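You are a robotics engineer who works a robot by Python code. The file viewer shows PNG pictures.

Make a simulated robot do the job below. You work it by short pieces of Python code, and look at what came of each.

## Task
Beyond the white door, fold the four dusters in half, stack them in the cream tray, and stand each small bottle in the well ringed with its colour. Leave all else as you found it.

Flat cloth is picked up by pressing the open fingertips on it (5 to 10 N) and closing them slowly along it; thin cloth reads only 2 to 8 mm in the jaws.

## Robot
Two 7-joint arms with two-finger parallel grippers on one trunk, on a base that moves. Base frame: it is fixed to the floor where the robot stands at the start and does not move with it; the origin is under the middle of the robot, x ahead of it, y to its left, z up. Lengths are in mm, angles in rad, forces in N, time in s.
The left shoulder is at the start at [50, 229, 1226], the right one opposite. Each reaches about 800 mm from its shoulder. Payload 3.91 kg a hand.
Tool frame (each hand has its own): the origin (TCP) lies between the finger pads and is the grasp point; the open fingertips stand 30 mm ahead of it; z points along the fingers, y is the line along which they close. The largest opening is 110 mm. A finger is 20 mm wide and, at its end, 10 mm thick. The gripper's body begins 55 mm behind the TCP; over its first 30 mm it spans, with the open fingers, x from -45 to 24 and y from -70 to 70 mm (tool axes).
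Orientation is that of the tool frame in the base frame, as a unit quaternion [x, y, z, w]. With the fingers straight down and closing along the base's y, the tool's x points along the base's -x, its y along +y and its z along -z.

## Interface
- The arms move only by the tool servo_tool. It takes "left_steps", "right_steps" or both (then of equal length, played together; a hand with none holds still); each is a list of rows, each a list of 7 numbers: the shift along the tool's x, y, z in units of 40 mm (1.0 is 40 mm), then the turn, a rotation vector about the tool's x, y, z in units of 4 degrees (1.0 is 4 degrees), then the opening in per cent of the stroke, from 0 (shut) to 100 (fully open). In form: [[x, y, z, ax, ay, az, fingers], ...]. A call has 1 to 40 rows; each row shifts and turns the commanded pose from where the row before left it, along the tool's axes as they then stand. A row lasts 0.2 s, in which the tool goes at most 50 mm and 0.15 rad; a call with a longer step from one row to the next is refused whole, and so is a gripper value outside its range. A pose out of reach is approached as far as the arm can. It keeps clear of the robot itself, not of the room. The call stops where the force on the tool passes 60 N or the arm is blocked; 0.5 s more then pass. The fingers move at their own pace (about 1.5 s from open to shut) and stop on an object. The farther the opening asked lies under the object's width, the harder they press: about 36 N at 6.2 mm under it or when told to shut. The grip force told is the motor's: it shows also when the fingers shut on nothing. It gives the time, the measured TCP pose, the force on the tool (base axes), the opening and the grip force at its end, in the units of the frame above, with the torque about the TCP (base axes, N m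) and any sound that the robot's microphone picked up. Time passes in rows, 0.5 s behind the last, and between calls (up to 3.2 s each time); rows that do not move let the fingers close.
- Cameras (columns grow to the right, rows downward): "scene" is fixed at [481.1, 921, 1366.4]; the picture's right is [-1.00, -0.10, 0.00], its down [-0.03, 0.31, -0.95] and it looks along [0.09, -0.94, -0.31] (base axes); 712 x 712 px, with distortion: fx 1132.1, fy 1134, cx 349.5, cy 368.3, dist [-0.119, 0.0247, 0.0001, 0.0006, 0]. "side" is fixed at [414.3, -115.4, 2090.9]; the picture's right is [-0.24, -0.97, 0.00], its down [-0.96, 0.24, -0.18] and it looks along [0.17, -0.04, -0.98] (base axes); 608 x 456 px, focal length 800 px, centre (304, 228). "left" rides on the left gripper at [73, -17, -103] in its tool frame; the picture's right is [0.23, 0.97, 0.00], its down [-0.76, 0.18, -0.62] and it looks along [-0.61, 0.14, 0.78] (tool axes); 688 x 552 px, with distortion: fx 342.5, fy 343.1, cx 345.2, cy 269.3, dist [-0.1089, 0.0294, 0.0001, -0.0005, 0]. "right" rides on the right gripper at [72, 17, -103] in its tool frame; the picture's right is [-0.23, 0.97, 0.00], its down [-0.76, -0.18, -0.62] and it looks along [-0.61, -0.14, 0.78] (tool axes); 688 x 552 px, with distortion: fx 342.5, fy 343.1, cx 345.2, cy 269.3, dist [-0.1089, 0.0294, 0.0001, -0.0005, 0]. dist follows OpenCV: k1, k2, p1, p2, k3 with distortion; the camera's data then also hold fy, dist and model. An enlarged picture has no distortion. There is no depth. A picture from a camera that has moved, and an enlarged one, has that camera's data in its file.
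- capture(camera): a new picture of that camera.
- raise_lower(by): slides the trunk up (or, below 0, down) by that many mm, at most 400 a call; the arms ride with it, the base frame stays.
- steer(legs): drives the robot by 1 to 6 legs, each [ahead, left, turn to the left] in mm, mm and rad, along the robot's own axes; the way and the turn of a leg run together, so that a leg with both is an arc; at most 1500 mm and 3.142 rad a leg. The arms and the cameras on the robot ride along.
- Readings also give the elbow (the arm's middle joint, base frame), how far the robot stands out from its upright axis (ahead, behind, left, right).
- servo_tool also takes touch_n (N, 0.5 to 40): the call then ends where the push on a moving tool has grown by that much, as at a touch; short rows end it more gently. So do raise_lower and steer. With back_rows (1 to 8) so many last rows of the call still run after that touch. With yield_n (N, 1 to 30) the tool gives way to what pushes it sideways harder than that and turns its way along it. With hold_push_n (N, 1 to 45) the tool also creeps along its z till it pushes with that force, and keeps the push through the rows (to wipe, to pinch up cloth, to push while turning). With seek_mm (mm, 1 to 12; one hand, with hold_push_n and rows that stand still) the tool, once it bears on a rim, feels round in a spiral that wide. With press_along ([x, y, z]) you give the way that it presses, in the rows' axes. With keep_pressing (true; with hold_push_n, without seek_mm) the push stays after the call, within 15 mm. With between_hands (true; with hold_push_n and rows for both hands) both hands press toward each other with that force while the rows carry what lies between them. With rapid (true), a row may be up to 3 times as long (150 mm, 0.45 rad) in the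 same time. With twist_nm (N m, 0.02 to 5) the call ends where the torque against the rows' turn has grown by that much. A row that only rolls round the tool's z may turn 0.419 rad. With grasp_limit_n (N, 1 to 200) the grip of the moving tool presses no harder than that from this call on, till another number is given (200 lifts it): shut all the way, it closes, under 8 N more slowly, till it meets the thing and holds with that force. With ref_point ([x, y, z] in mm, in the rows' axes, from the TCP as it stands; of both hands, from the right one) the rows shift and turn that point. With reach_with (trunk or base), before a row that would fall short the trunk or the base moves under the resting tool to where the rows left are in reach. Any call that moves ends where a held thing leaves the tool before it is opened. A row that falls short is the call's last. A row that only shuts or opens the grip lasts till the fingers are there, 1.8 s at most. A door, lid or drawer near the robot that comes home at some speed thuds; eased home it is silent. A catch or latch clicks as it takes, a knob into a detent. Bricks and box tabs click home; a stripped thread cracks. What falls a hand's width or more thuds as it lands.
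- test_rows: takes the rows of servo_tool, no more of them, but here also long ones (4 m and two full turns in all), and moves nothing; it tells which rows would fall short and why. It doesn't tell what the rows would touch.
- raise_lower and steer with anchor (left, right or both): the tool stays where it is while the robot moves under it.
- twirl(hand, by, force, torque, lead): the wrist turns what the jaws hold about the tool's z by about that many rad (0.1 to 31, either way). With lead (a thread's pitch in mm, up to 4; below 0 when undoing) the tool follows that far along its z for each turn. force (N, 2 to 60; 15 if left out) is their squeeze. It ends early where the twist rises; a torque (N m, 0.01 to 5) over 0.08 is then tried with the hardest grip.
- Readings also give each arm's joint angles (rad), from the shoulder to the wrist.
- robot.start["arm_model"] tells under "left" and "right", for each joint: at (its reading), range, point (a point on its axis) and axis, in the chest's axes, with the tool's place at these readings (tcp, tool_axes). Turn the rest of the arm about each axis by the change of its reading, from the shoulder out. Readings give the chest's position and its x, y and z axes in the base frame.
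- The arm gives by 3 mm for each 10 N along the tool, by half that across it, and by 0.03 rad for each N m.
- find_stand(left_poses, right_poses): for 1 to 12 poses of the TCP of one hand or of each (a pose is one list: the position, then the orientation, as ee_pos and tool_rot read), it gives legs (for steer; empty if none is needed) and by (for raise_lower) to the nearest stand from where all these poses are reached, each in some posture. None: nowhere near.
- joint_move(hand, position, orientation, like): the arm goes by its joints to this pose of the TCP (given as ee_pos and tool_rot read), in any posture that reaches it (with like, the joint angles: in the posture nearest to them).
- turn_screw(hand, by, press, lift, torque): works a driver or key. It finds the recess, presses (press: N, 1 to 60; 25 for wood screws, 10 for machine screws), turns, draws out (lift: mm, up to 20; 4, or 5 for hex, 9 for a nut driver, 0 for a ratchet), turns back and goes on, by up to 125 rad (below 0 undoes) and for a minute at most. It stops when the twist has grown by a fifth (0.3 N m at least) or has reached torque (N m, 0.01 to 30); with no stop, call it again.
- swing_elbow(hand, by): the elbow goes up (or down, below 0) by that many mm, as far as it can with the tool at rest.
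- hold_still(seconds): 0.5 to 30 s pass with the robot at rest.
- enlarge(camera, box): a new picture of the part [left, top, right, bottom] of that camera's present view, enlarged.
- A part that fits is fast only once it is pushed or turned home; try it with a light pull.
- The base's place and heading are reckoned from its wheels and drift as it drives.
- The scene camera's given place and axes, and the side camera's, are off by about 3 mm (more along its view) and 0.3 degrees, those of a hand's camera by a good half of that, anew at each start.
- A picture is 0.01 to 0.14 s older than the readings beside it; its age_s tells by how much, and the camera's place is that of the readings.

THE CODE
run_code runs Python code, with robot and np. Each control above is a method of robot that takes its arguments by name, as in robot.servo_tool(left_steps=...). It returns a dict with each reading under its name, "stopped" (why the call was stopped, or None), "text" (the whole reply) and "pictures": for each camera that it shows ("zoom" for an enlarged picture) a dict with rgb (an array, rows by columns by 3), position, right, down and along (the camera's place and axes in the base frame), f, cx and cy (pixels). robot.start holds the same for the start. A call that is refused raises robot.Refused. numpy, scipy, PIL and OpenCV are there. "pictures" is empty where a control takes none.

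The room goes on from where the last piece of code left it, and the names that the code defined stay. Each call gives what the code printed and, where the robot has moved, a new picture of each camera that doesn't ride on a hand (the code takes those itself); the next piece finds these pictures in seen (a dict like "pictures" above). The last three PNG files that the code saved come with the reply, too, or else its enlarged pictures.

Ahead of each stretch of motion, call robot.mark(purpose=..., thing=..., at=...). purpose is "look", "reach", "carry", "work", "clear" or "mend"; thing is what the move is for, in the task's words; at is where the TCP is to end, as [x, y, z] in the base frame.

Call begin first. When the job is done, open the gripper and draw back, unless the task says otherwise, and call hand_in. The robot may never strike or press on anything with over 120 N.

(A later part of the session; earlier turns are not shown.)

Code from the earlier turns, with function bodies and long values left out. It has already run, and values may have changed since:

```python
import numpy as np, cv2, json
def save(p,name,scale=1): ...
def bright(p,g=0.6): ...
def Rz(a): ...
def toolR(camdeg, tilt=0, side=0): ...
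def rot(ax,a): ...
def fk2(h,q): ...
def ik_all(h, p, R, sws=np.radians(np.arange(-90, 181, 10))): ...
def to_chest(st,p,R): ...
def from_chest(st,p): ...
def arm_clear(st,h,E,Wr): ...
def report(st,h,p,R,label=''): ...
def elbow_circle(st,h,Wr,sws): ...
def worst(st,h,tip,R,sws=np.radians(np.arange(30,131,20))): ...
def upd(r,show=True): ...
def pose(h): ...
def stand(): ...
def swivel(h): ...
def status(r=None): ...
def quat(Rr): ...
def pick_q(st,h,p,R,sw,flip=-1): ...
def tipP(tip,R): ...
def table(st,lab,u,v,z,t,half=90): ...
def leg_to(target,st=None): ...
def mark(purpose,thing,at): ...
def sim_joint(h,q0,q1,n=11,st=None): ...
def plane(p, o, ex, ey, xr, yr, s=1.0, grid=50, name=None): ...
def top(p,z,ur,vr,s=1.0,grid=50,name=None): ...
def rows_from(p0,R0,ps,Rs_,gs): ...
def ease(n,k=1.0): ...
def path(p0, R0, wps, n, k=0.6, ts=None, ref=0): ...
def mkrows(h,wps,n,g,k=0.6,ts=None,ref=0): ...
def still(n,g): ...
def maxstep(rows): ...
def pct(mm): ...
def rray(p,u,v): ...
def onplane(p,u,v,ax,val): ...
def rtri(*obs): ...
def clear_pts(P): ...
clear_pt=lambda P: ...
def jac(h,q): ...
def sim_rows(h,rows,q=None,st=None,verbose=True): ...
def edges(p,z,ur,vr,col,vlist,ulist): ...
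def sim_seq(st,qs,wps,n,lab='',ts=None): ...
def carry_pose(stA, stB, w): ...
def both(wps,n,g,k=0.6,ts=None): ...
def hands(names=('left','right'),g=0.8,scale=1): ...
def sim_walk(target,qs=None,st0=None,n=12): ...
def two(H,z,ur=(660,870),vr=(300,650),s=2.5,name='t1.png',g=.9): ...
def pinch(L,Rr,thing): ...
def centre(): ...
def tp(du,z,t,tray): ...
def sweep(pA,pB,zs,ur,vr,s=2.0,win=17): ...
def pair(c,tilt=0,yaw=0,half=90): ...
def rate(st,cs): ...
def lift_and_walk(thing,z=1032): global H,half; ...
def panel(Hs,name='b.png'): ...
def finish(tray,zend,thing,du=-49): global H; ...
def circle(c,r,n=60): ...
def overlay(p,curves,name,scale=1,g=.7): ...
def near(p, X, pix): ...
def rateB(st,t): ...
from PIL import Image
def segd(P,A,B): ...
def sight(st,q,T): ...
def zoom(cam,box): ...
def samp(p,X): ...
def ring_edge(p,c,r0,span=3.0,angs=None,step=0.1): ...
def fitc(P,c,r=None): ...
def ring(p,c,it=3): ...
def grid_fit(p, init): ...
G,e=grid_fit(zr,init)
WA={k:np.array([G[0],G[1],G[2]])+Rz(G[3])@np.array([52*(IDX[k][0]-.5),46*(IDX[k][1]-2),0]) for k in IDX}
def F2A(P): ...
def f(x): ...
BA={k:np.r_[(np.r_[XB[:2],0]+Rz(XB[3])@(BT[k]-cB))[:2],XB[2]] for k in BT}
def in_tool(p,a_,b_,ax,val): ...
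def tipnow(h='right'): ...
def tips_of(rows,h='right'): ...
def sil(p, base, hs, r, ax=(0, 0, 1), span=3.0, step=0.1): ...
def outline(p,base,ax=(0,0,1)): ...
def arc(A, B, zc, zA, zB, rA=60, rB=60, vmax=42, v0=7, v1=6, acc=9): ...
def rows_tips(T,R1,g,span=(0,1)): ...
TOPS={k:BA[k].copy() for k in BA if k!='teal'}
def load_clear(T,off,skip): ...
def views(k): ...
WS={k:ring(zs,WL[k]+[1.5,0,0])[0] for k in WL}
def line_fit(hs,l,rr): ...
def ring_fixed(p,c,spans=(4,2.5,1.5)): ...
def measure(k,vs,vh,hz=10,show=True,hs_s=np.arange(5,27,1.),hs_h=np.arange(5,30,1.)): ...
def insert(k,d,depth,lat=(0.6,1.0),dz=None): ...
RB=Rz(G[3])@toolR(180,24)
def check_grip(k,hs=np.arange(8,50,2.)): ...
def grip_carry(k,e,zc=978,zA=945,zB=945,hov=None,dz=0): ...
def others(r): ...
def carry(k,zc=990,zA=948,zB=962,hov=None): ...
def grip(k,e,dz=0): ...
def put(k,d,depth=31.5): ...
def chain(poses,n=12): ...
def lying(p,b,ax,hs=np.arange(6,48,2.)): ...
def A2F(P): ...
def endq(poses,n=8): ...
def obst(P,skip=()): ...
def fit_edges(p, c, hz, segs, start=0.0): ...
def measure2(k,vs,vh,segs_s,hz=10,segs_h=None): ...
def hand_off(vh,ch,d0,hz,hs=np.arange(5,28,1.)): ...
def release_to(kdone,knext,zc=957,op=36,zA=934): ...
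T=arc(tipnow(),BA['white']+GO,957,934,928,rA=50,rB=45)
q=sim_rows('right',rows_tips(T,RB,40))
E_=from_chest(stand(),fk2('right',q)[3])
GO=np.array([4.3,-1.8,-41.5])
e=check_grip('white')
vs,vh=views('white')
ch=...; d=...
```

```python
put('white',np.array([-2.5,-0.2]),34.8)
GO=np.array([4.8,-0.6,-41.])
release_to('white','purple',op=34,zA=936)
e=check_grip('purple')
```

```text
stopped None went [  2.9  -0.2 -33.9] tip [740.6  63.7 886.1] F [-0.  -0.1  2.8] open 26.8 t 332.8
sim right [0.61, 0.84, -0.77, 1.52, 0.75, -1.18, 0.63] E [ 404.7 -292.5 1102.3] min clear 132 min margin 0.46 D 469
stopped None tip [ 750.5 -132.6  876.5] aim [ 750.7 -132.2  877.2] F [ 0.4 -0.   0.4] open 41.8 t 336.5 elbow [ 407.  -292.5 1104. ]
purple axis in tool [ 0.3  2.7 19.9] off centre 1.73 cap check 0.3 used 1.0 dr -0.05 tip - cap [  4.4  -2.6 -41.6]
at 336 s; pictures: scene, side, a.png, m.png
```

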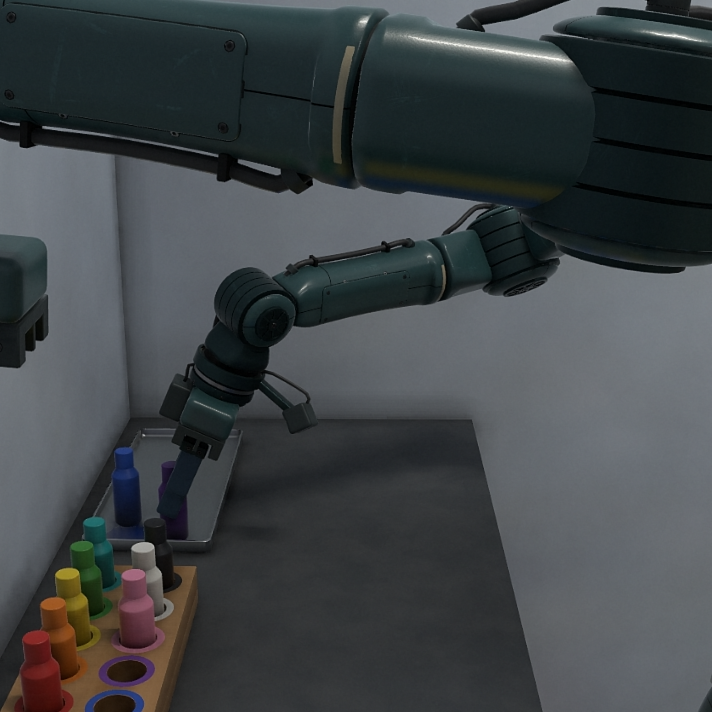

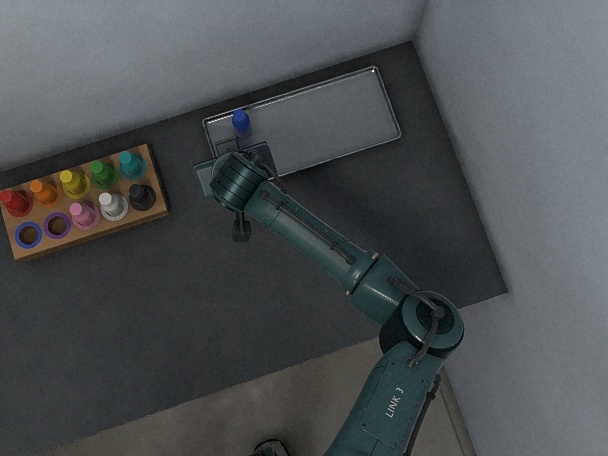

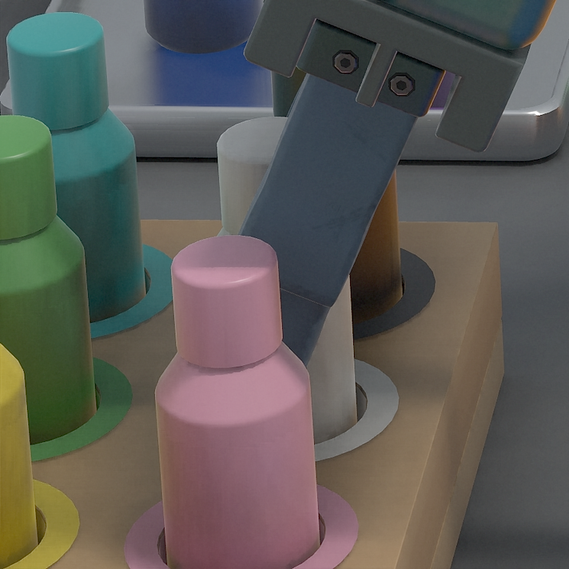

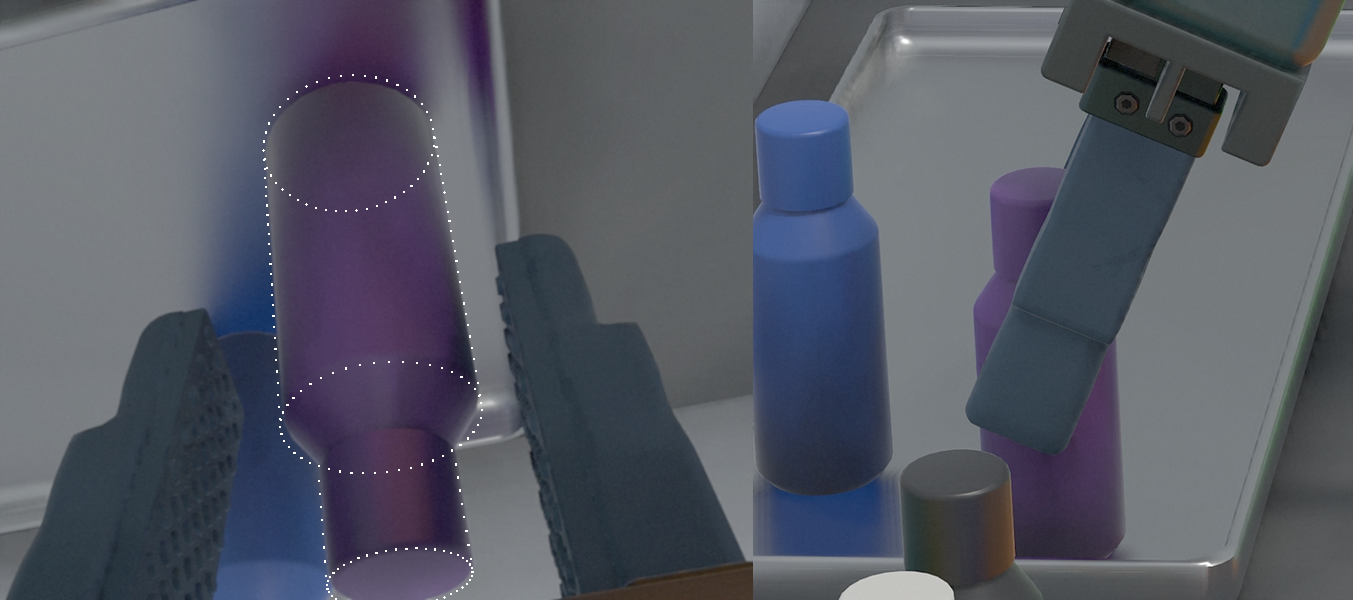

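```python
grip('purple',e+[0.8,0,0]); carry('purple',zA=925,hov=np.array([2.8,-1.8,47.0]))
vs,vh=views('purple'); DW=np.array([-0.2,-0.9])
d,lean,ch=measure('purple',vs,vh,hz=10)
```

```text
grip 26.8 12.8 [ 0.1 -0.   0.6]
rows 16 load clear (np.float64(13.2), 'pink') up 0
sim right [0.9, 0.2, -1.04, 1.33, 0.49, -1.49, 1.02] E [ 487.3 -100.6 1090.6] min clear 133 min margin 0.35 D 504
stopped None tip [737.  155.2 917.5] aim [736.9 156.1 918.5] F [ 0.5 -0.3  0.7] open 26.8 t 341.4 elbow [ 487.7  -99.4 1089.9]
   off -1.19 lean deg 0.32 dr 0.25 used 0.86
   off -1.53 lean deg 0.99 dr 0.4 used 0.8
purple bottom - well [-0.83, -1.44] lean [0.05, 0.99] ring in hand frame [-0.06, -1.0, -1.03] 0.0
at 341 s; pictures: scene, side, m.png
```

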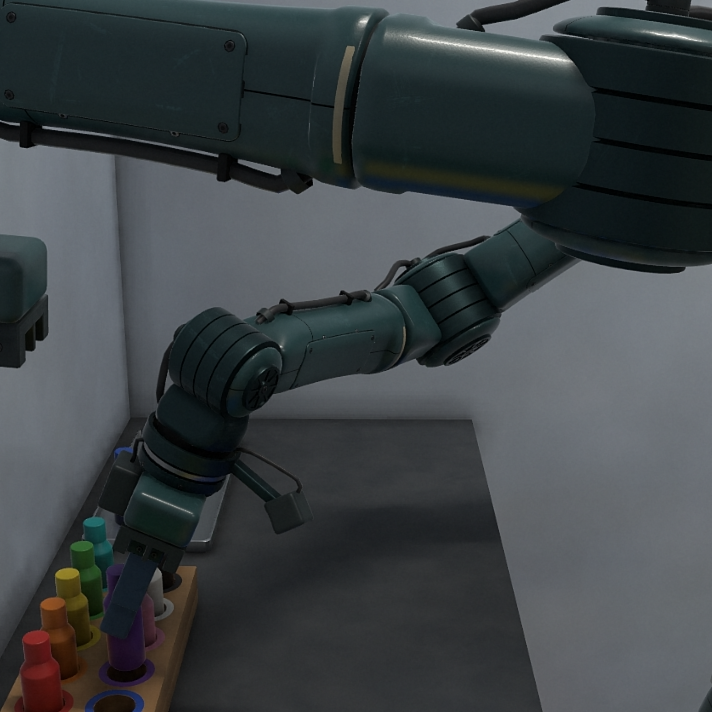

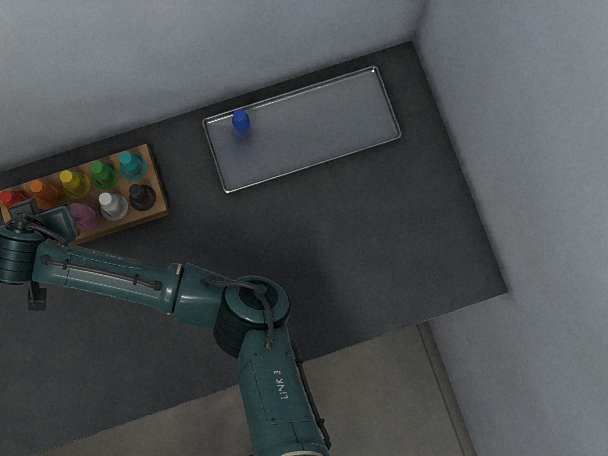

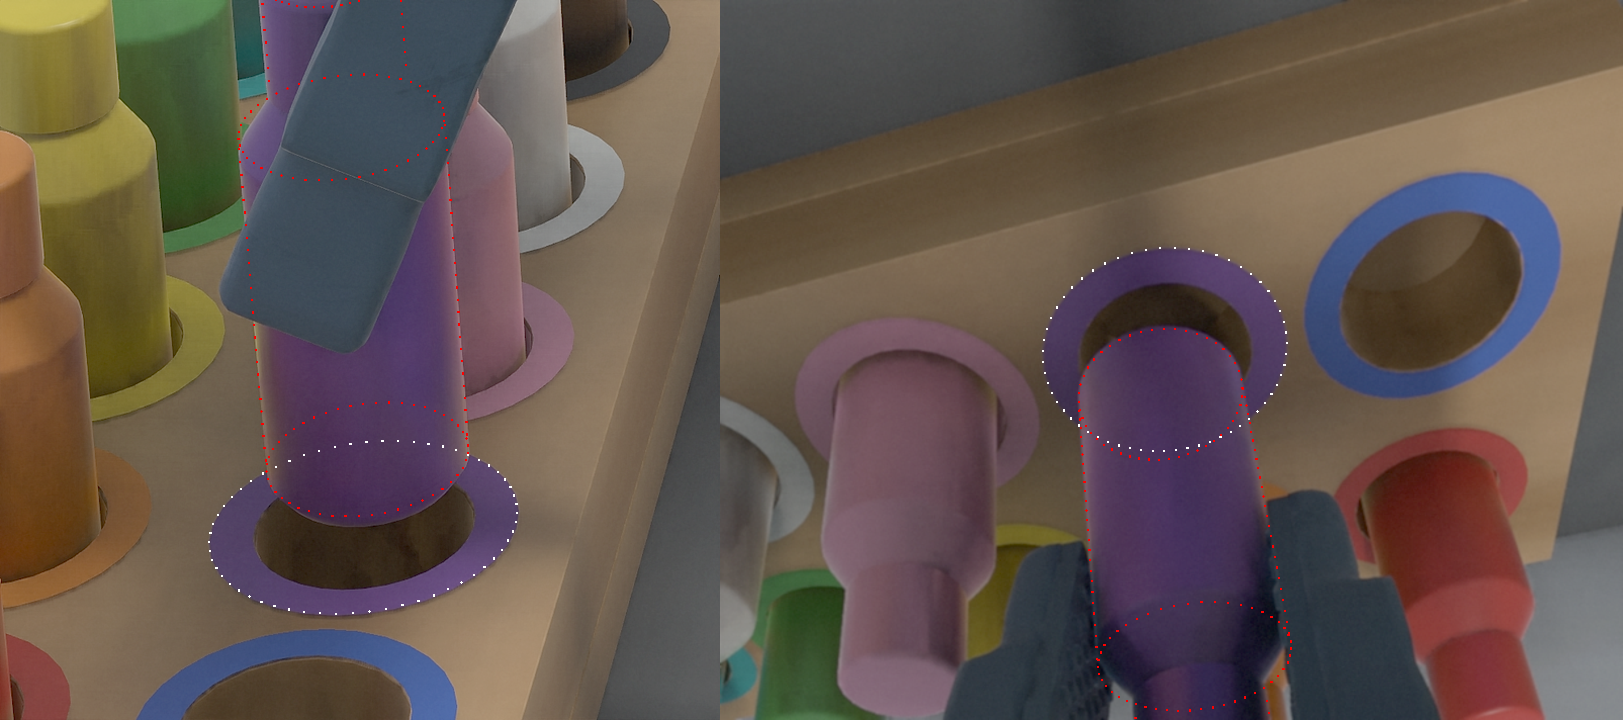

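```python
put('purple',np.array([-0.85,-1.25]),30.3)
GO=np.array([5.2,-0.6,-41.])
release_to('purple','blue',op=35,zA=936)
e=check_grip('blue')
```

```text
stopped None went [  1.2   1.4 -29. ] tip [738.2 156.6 888.5] F [ 0.6 -0.3  2.4] open 26.8 t 344.0
sim right [0.74, 0.77, -0.78, 1.21, 0.83, -1.11, 0.42] E [ 434.8 -270.3 1110.9] min clear 83 min margin 0.44 D 523
stopped None tip [ 806.4 -164.8  876.4] aim [ 806.7 -165.   877.2] F [0.1 0.2 0.6] open 41.8 t 348.3 elbow [ 435.8 -268.4 1109.9]
blue axis in tool [ 0.6  1.2 19.6] off centre 0.22 cap check 0.28 used 1.0 dr -0.15 tip - cap [  4.8  -1.1 -41.8]
at 348 s; pictures: scene, side, a.png, m.png
```

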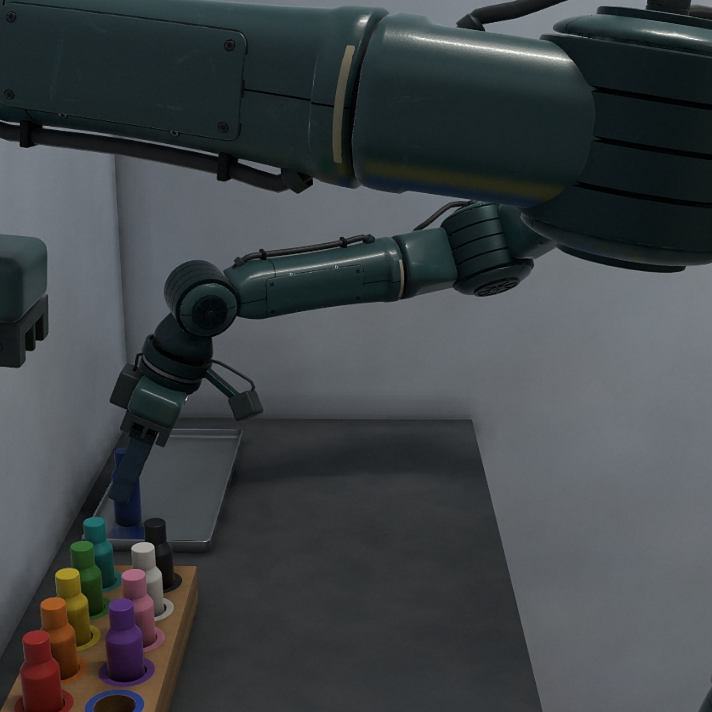

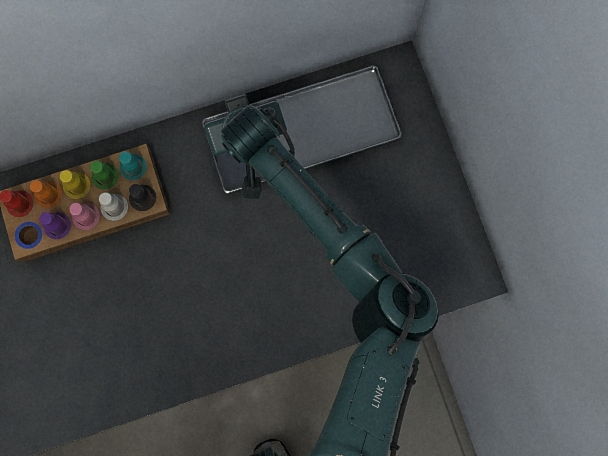

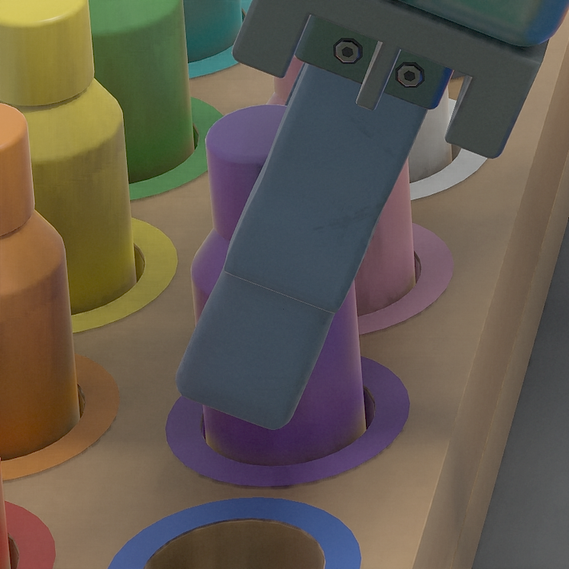

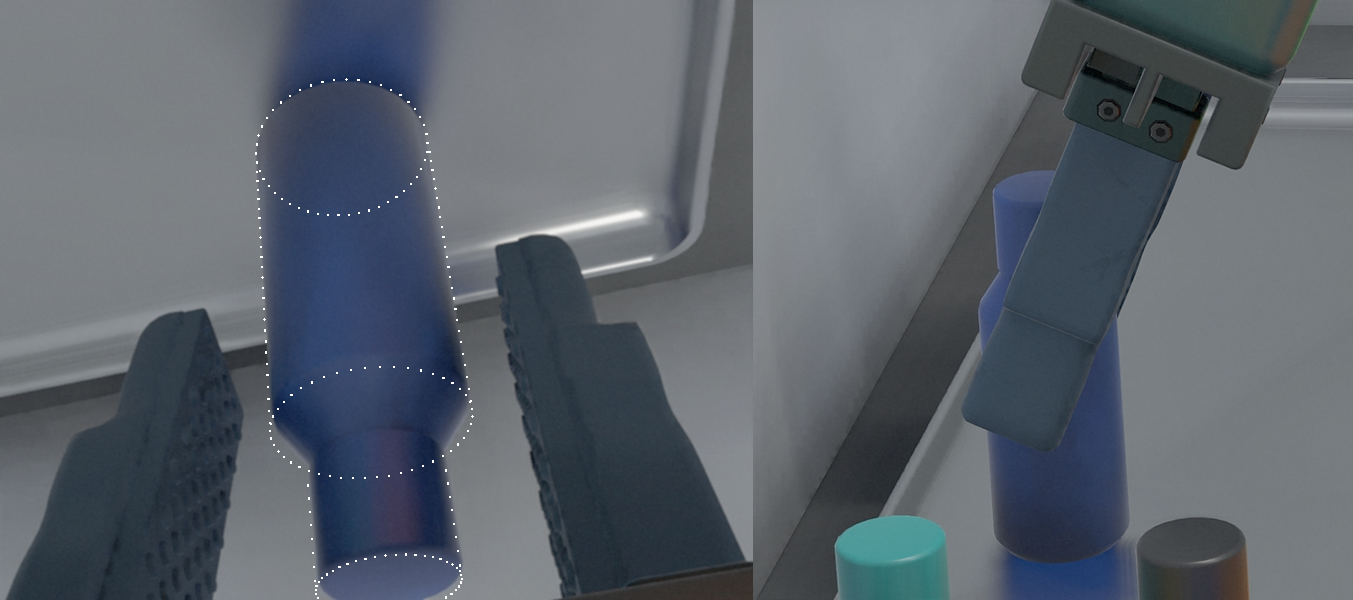

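```python
grip('blue',e); carry('blue',zA=925,hov=np.array([4.3,-1.7,47.0]))
vs,vh=views('blue'); DW=np.array([0.7,-1.2])
d,lean,ch=measure('blue',vs,vh,hz=10)
```

```text
grip 26.8 12.2 [0.3 0.2 0.7]
rows 18 load clear (np.float64(13.4), 'purple') up 0
sim right [0.95, 0.07, -1.08, 1.18, 0.47, -1.46, 1.05] E [ 491.5  -58.1 1101. ] min clear 83 min margin 0.38 D 529
stopped None tip [737.2 202.6 917.2] aim [737.1 202.2 918.5] F [0.2 0.4 0.5] open 26.8 t 354.2 elbow [ 492.   -57.4 1101. ]
   off 1.18 lean deg -0.26 dr 0.35 used 0.68
   off 0.63 lean deg -0.18 dr 0.2 used 0.88
blue bottom - well [1.08, 0.51] lean [-0.22, -0.16] ring in hand frame [0.51, -1.1, -1.03] 0.02
at 354 s; pictures: scene, side, m.png
```

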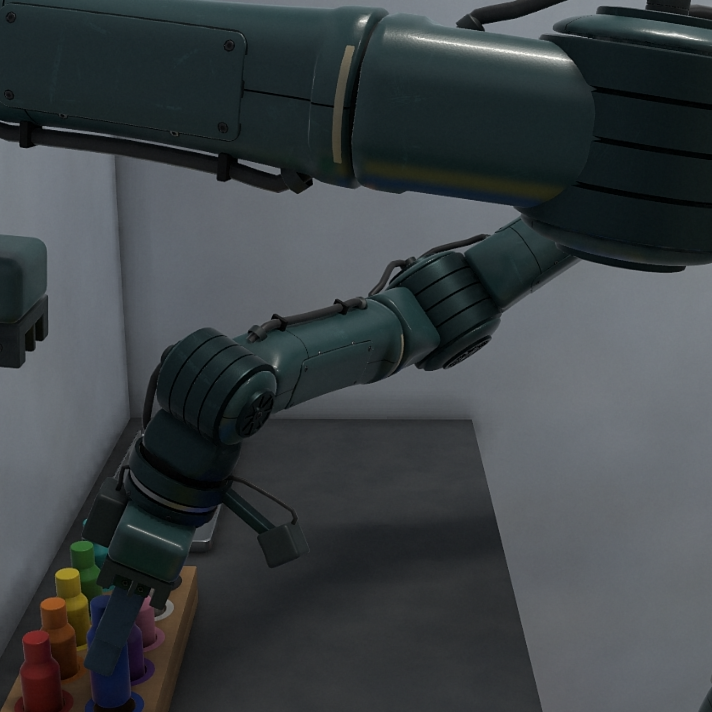

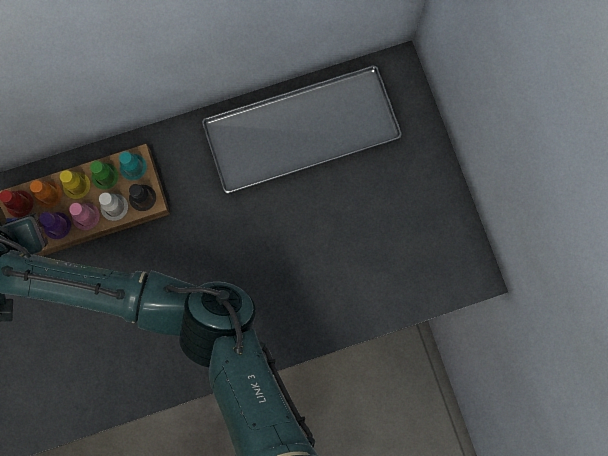

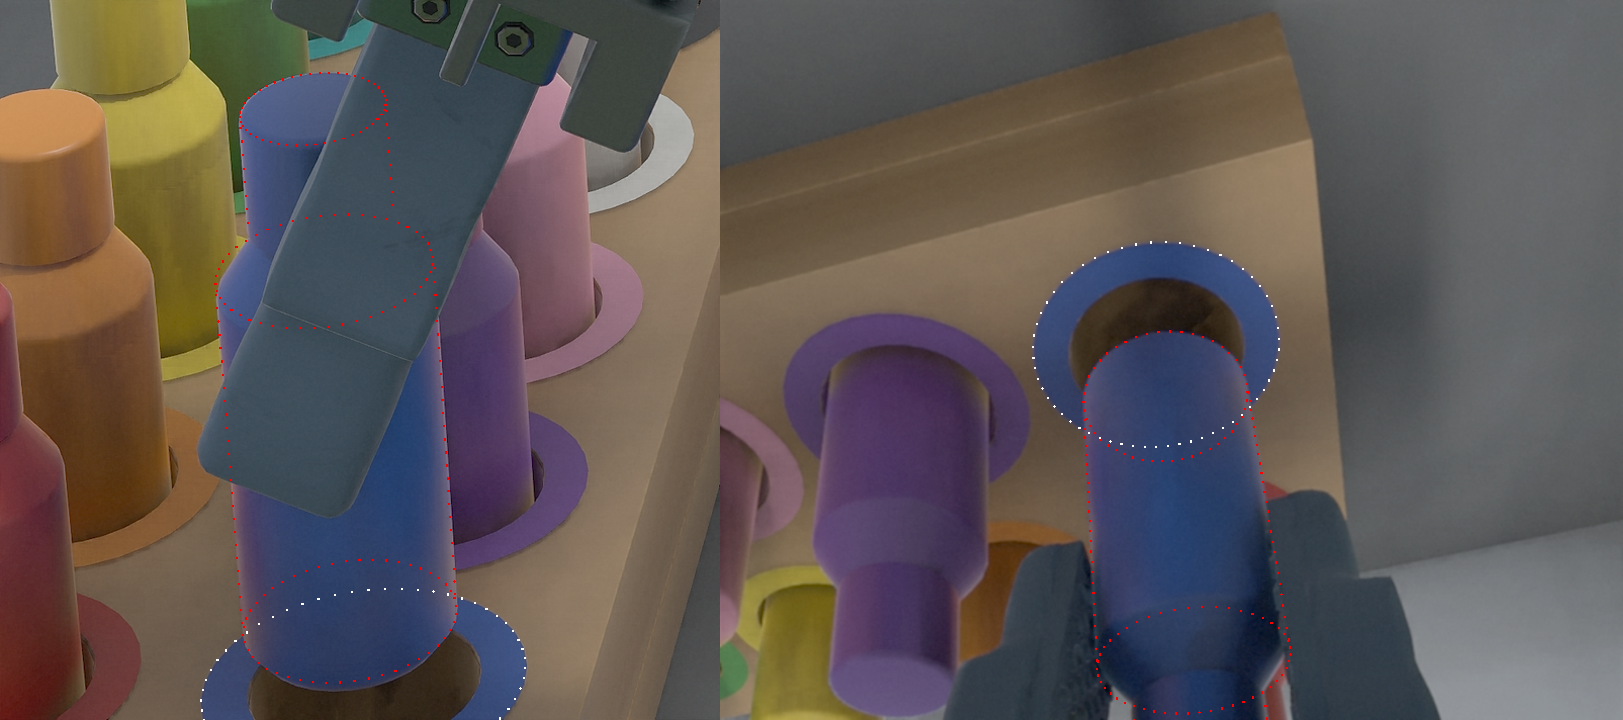

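```python
put('blue',d,30.5); TOPS['blue']=WA['blue']+[0,0,58]
t0=tipnow(); tl=tipnow('left'); Rl=pose('left')[1]
wr=(np.array([620,30,1010.]),Rz(G[3])@toolR(180,34)); wl=(np.array([695,300,1120.]),toolR(-95,8))
n=14
rowsR=mkrows('right',[(t0+[0,0,28],RB),(t0+[-3,0,58],RB),(t0+[-45,-45,98],RB),wr],n,[pct(35)]*6+[70]*8,ref=30,ts=[0,.2,.37,.58,1],k=.5)
rowsL=mkrows('left',[wl],n,[pct(34)]*6+[70]*8,ref=30)
print(maxstep(rowsR),maxstep(rowsL)); sim_rows('right',rowsR); sim_rows('left',rowsL)
for (t,R),row,(tl_,_) in zip(tips_of(rowsR),rowsR,tips_of(rowsL,'left')): print(np.round(t).tolist(),round(row[6]),np.round(tl_).tolist())
```

```text
stopped None went [ -0.7  -1.3 -29.4] tip [736.5 201.3 887.8] F [0.  0.4 2.5] open 26.8 t 356.8
(np.float64(34.5), np.float64(0.036)) (np.float64(11.6), np.float64(0.01))
sim right [0.72, 0.71, -0.95, 2.25, 0.47, -1.77, 1.23] E [ 435.5 -253.7 1095.9] min clear 153 min margin 0.2 D 298
sim left [1.72, 0.36, -1.6, 1.29, -1.54, 1.53, -0.89] E [ 436.9  492.3 1316.1] min clear 59 min margin 0.41 D 511
[737.0, 201.0, 893.0] 32 [758.0, 401.0, 1130.0]
[737.0, 201.0, 901.0] 32 [755.0, 395.0, 1130.0]
[737.0, 201.0, 911.0] 32 [751.0, 388.0, 1129.0]
[736.0, 201.0, 923.0] 32 [745.0, 380.0, 1128.0]
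[735.0, 201.0, 937.0] 32 [740.0, 371.0, 1127.0]
[730.0, 198.0, 954.0] 32 [734.0, 362.0, 1126.0]
[710.0, 178.0, 973.0] 70 [728.0, 352.0, 1125.0]
[690.0, 154.0, 987.0] 70 [722.0, 343.0, 1124.0]
[674.0, 132.0, 994.0] 70 [716.0, 333.0, 1123.0]
[659.0, 108.0, 1001.0] 70 [710.0, 324.0, 1122.0]
[646.0, 86.0, 1005.0] 70 [705.0, 316.0, 1122.0]
[635.0, 64.0, 1008.0] 70 [701.0, 309.0, 1121.0]
[627.0, 45.0, 1010.0] 70 [697.0, 304.0, 1120.0]
[620.0, 30.0, 1010.0] 70 [695.0, 300.0, 1120.0]
at 357 s; pictures: scene, side, a.png
```

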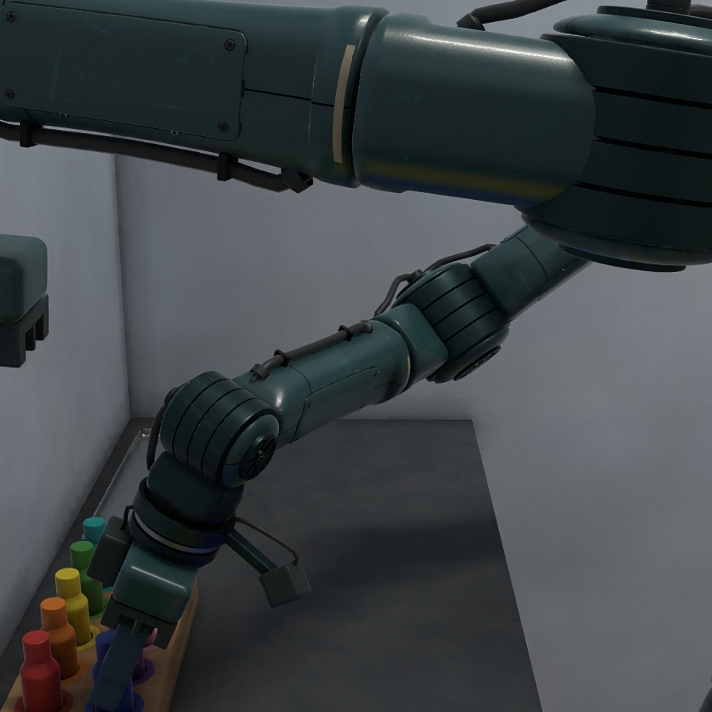

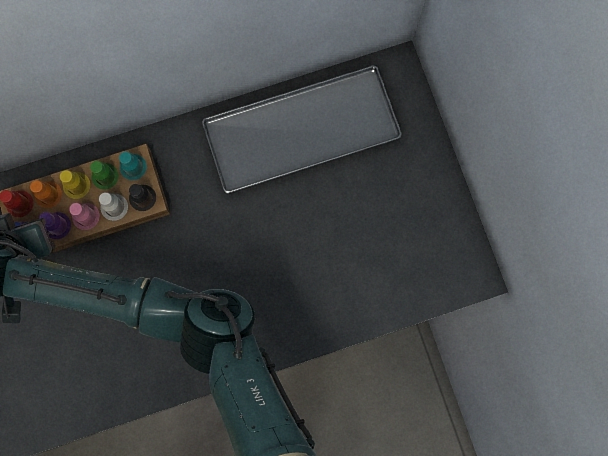

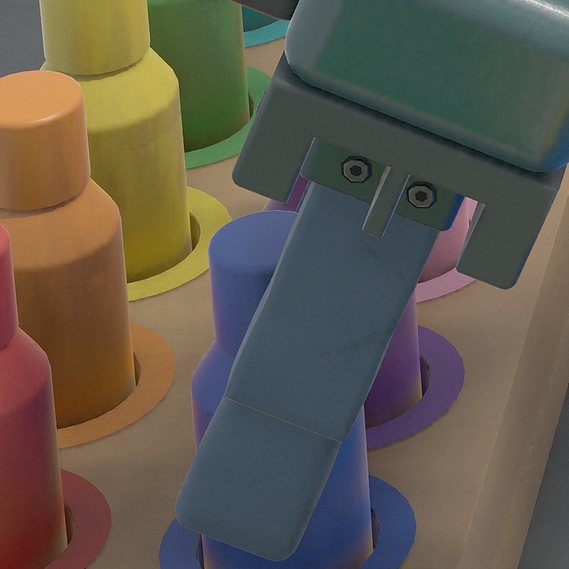

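```python
wr=(np.array([660,55,1010.]),Rz(G[3])@toolR(180,28)); wl=(np.array([705,325,1120.]),toolR(-95,6))
n=13
rowsR=still(1,pct(35))+mkrows('right',[(t0+[0,0,28],RB),(t0+[-2,0,58],RB),(t0+[-32,-45,100],RB),wr],n,[pct(35)]*6+[80]*7,ref=30,ts=[0,.21,.39,.62,1],k=.5)
rowsL=still(1,pct(34))+mkrows('left',[wl],n,[pct(34)]*6+[80]*7,ref=30)
sim_rows('right',rowsR); qL=sim_rows('left',rowsL)
tt=tips_of(rowsR); assert tt[7][0][2]>955 and arm_clear(stand(),'left',*fk2('left',qL)[3:])>40
mark('clear','blue bottle',tipP(*wr))
r=upd(robot.servo_tool(left_steps=rowsL,right_steps=rowsR))
H=hands()
zf=zoom('side',[0,120,190,275]); save(bright(zf,.7),'a.png',1.7)
```

```text
sim right [0.82, 0.58, -0.92, 2.02, 0.58, -1.78, 1.13] E [ 462.6 -215.8 1098.8] min clear 153 min margin 0.22 D 359
sim left [1.71, 0.36, -1.59, 1.19, -1.52, 1.56, -0.99] E [ 436.6  493.5 1314.4] min clear 56 min margin 0.41 D 527
  > left joints allow a turn about the tool's z of: [1.92, -4.014]
  > right joints allow a turn about the tool's z of: [2.618, -4.887]
t 360.3 stand [149.1 122.7] 9.3 1272 [640.0, 300.0, 380.0, 460.0]
  left tcp [ 701.6  325.4 1149.4] tip [ 704.8  325.2 1119.6] z [0.104, -0.006, -0.995] F [-0.3  0.1 -0.1] open 87.7 0.1 
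     elbow [ 435.1  495.9 1313.1] sw,D (93, 525) [1.71, 0.36, -1.59, 1.2, -1.52, 1.56, -0.99]
  right tcp [ 646.2   54.1 1035.8] tip [ 660.1   54.7 1009.2] z [0.465, 0.019, -0.885] F [ 0.1 -0.   1. ] open 87.7 0.1 
     elbow [ 465.4 -215.7 1100.9] sw,D (56, 360) [0.83, 0.58, -0.93, 2.02, 0.6, -1.77, 1.13]
at 360 s; pictures: scene, side, left.png, right.png, a.png
```

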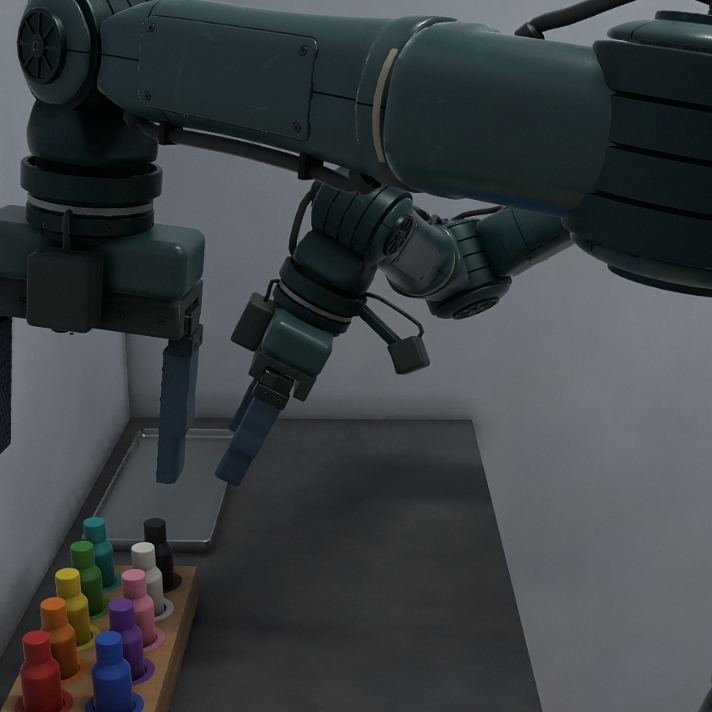

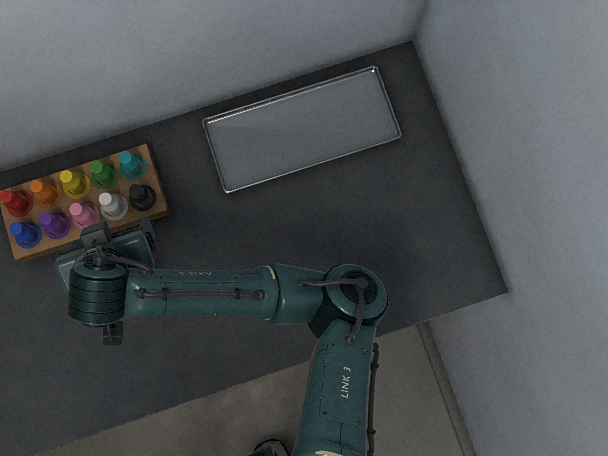

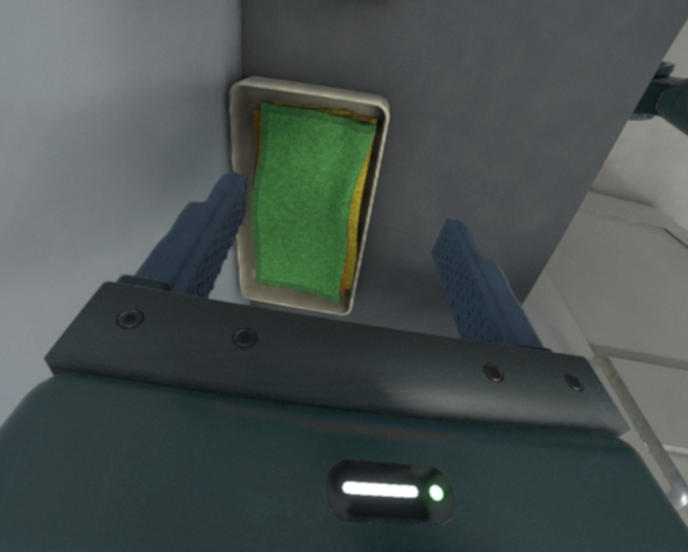

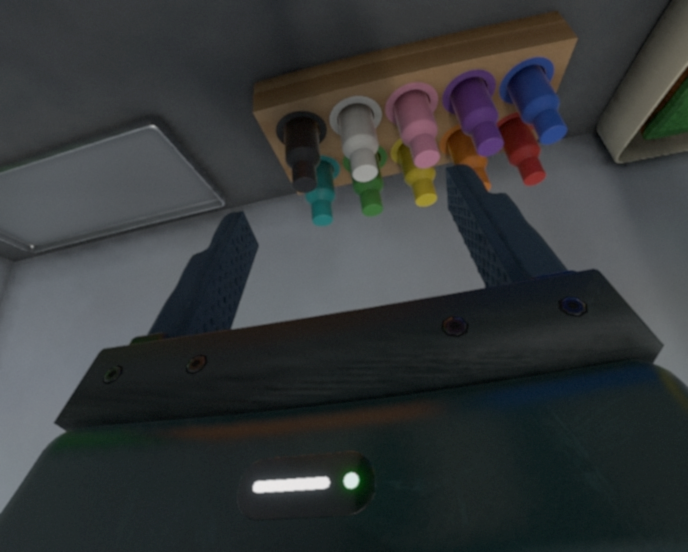

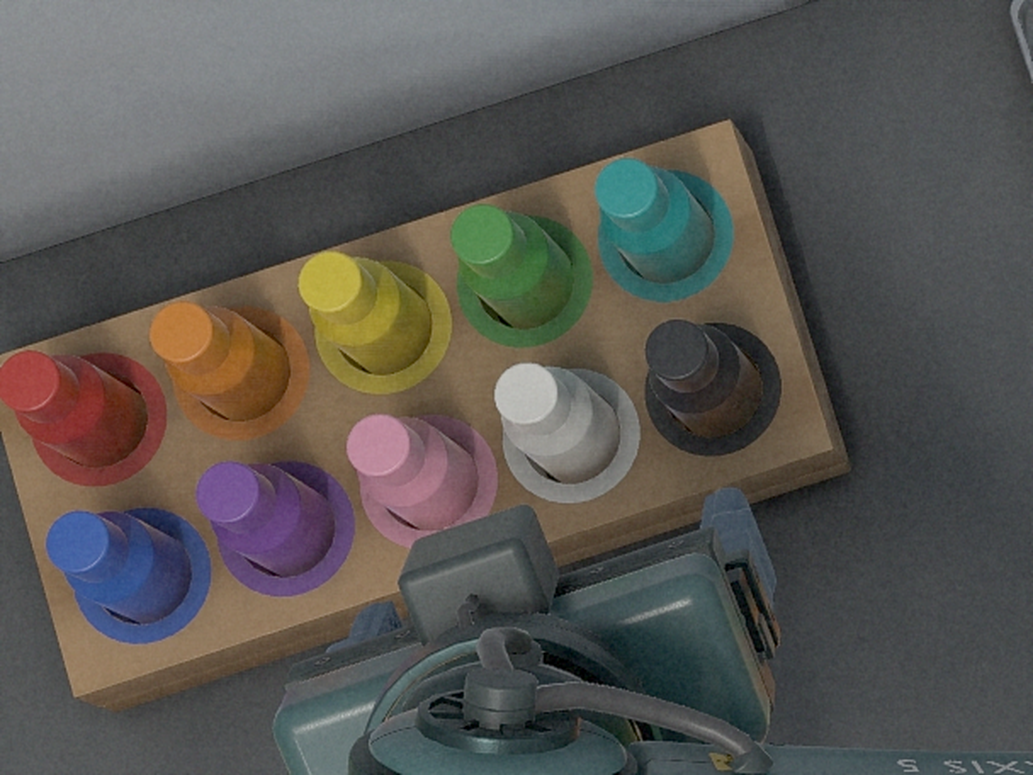

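```python
zs3=zoom('scene',[0,500,212,712])
overlay(zs3,[(circle(WS[k]+[0,0,57.8],9.3,36),'white') for k in WS]+[(circle(WS[k],21.4),'yellow') for k in('blue','purple','black','red')],'b.png',scale=1.4,g=.7)
zl=zoom('left',[200,60,420,330]); save(bright(zl,.8),'a.png',1.6)
s0=robot.start['pictures']['side']['rgb']; s1=robot.capture(camera='side')['pictures']['side']['rgb']
Image.fromarray(np.vstack([s0[30:280,:460],s1[30:280,:460]])).resize((920,1000)).save('c.png')
```

```text
at 360 s; pictures: b.png, a.png, c.png
```

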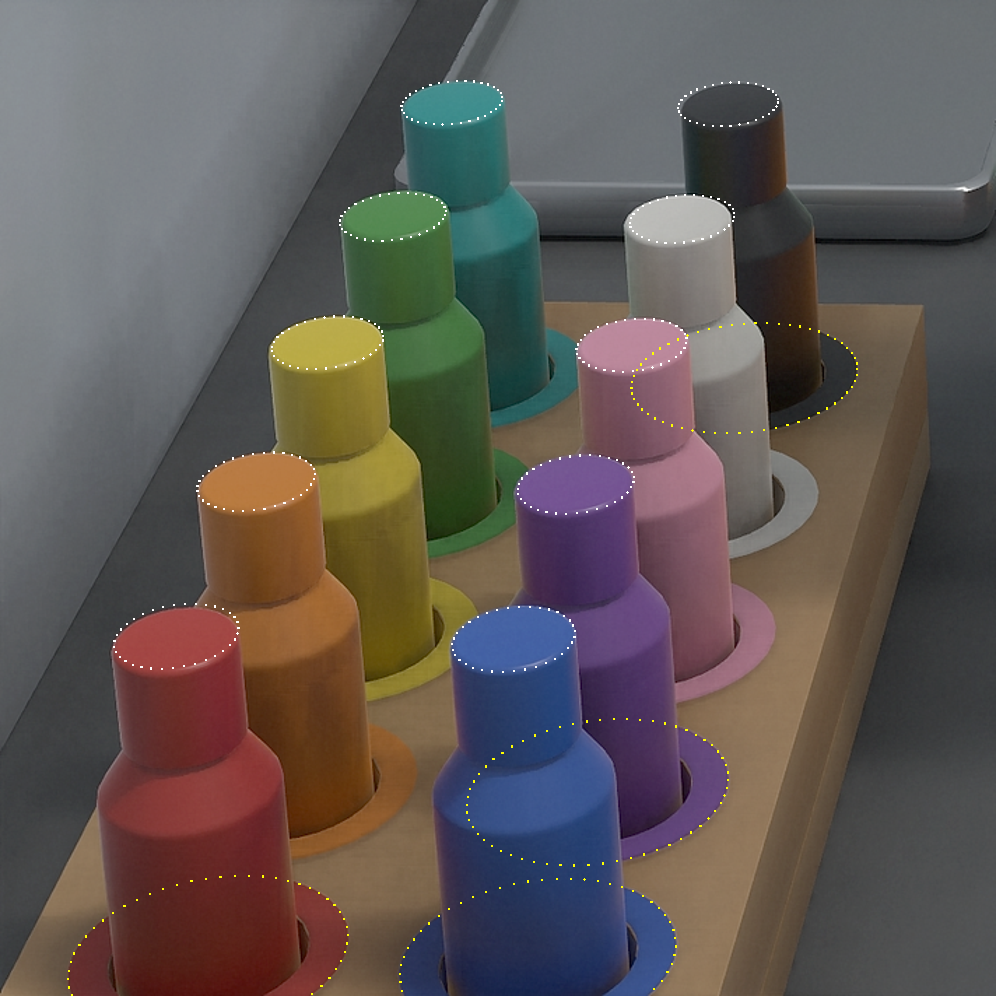

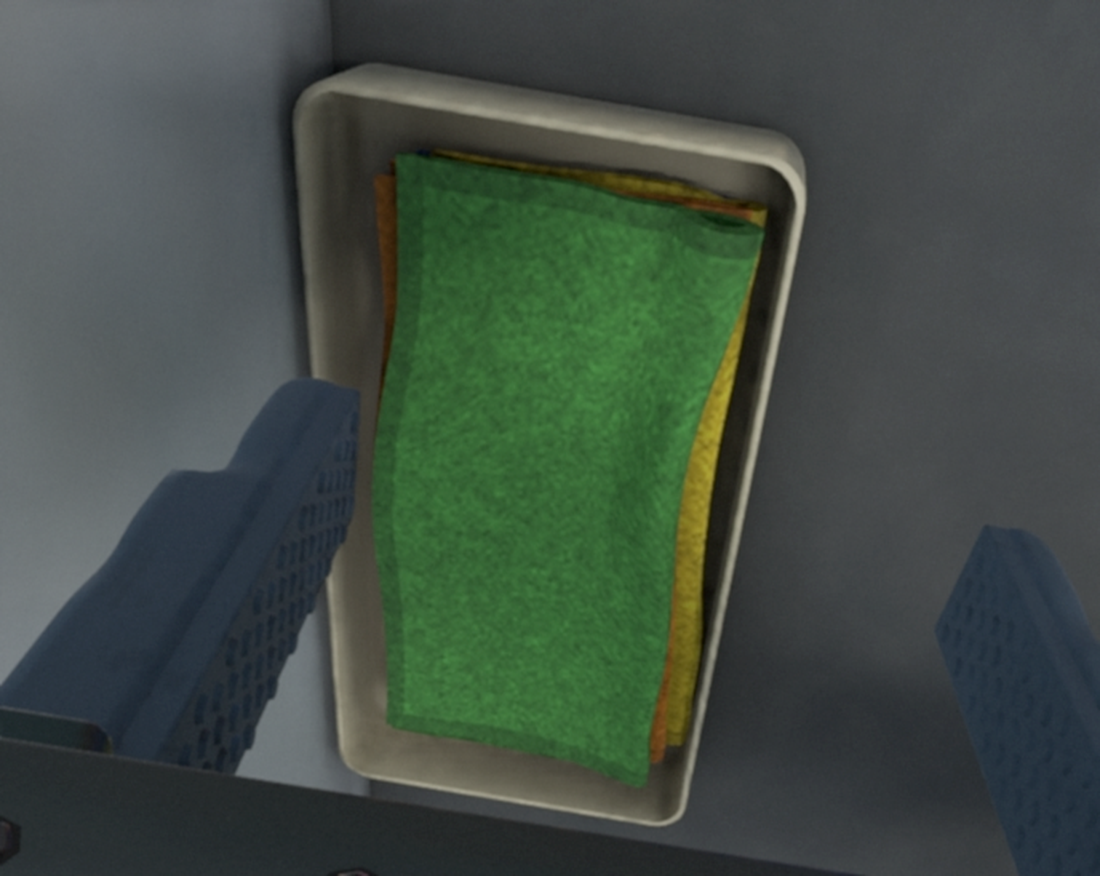

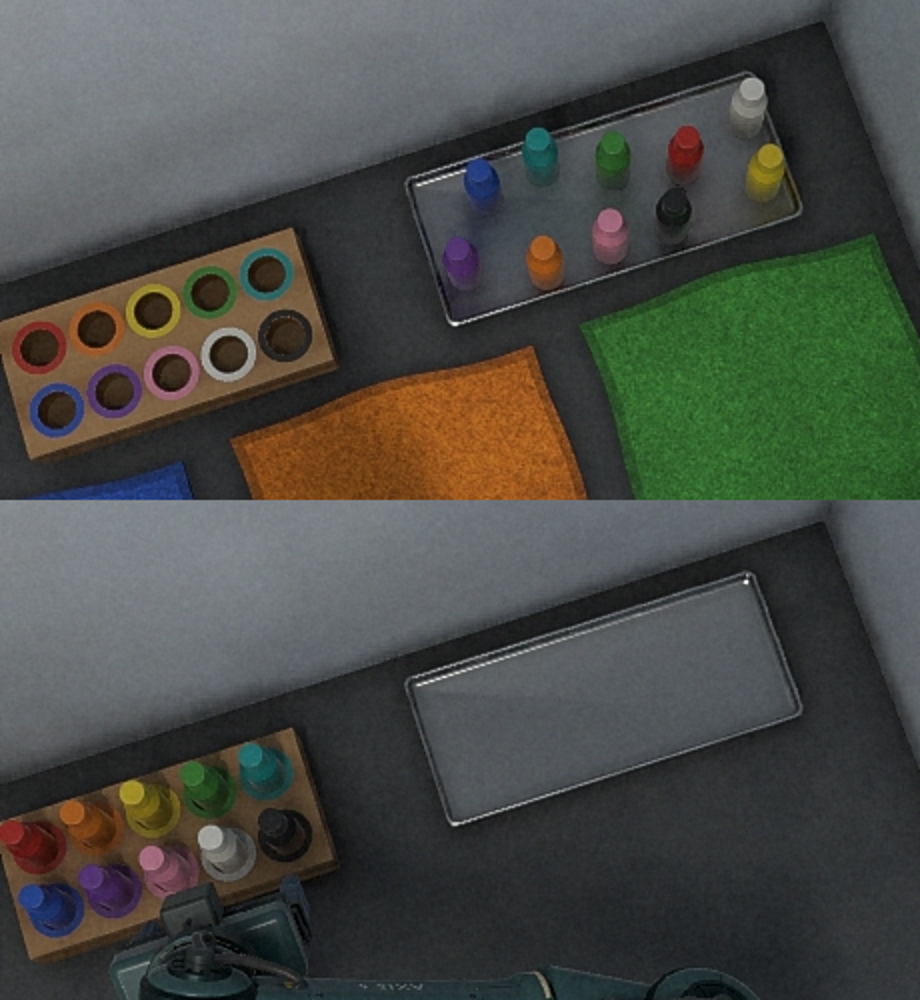

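Request:
hand_in()

```text
Handed in.
```

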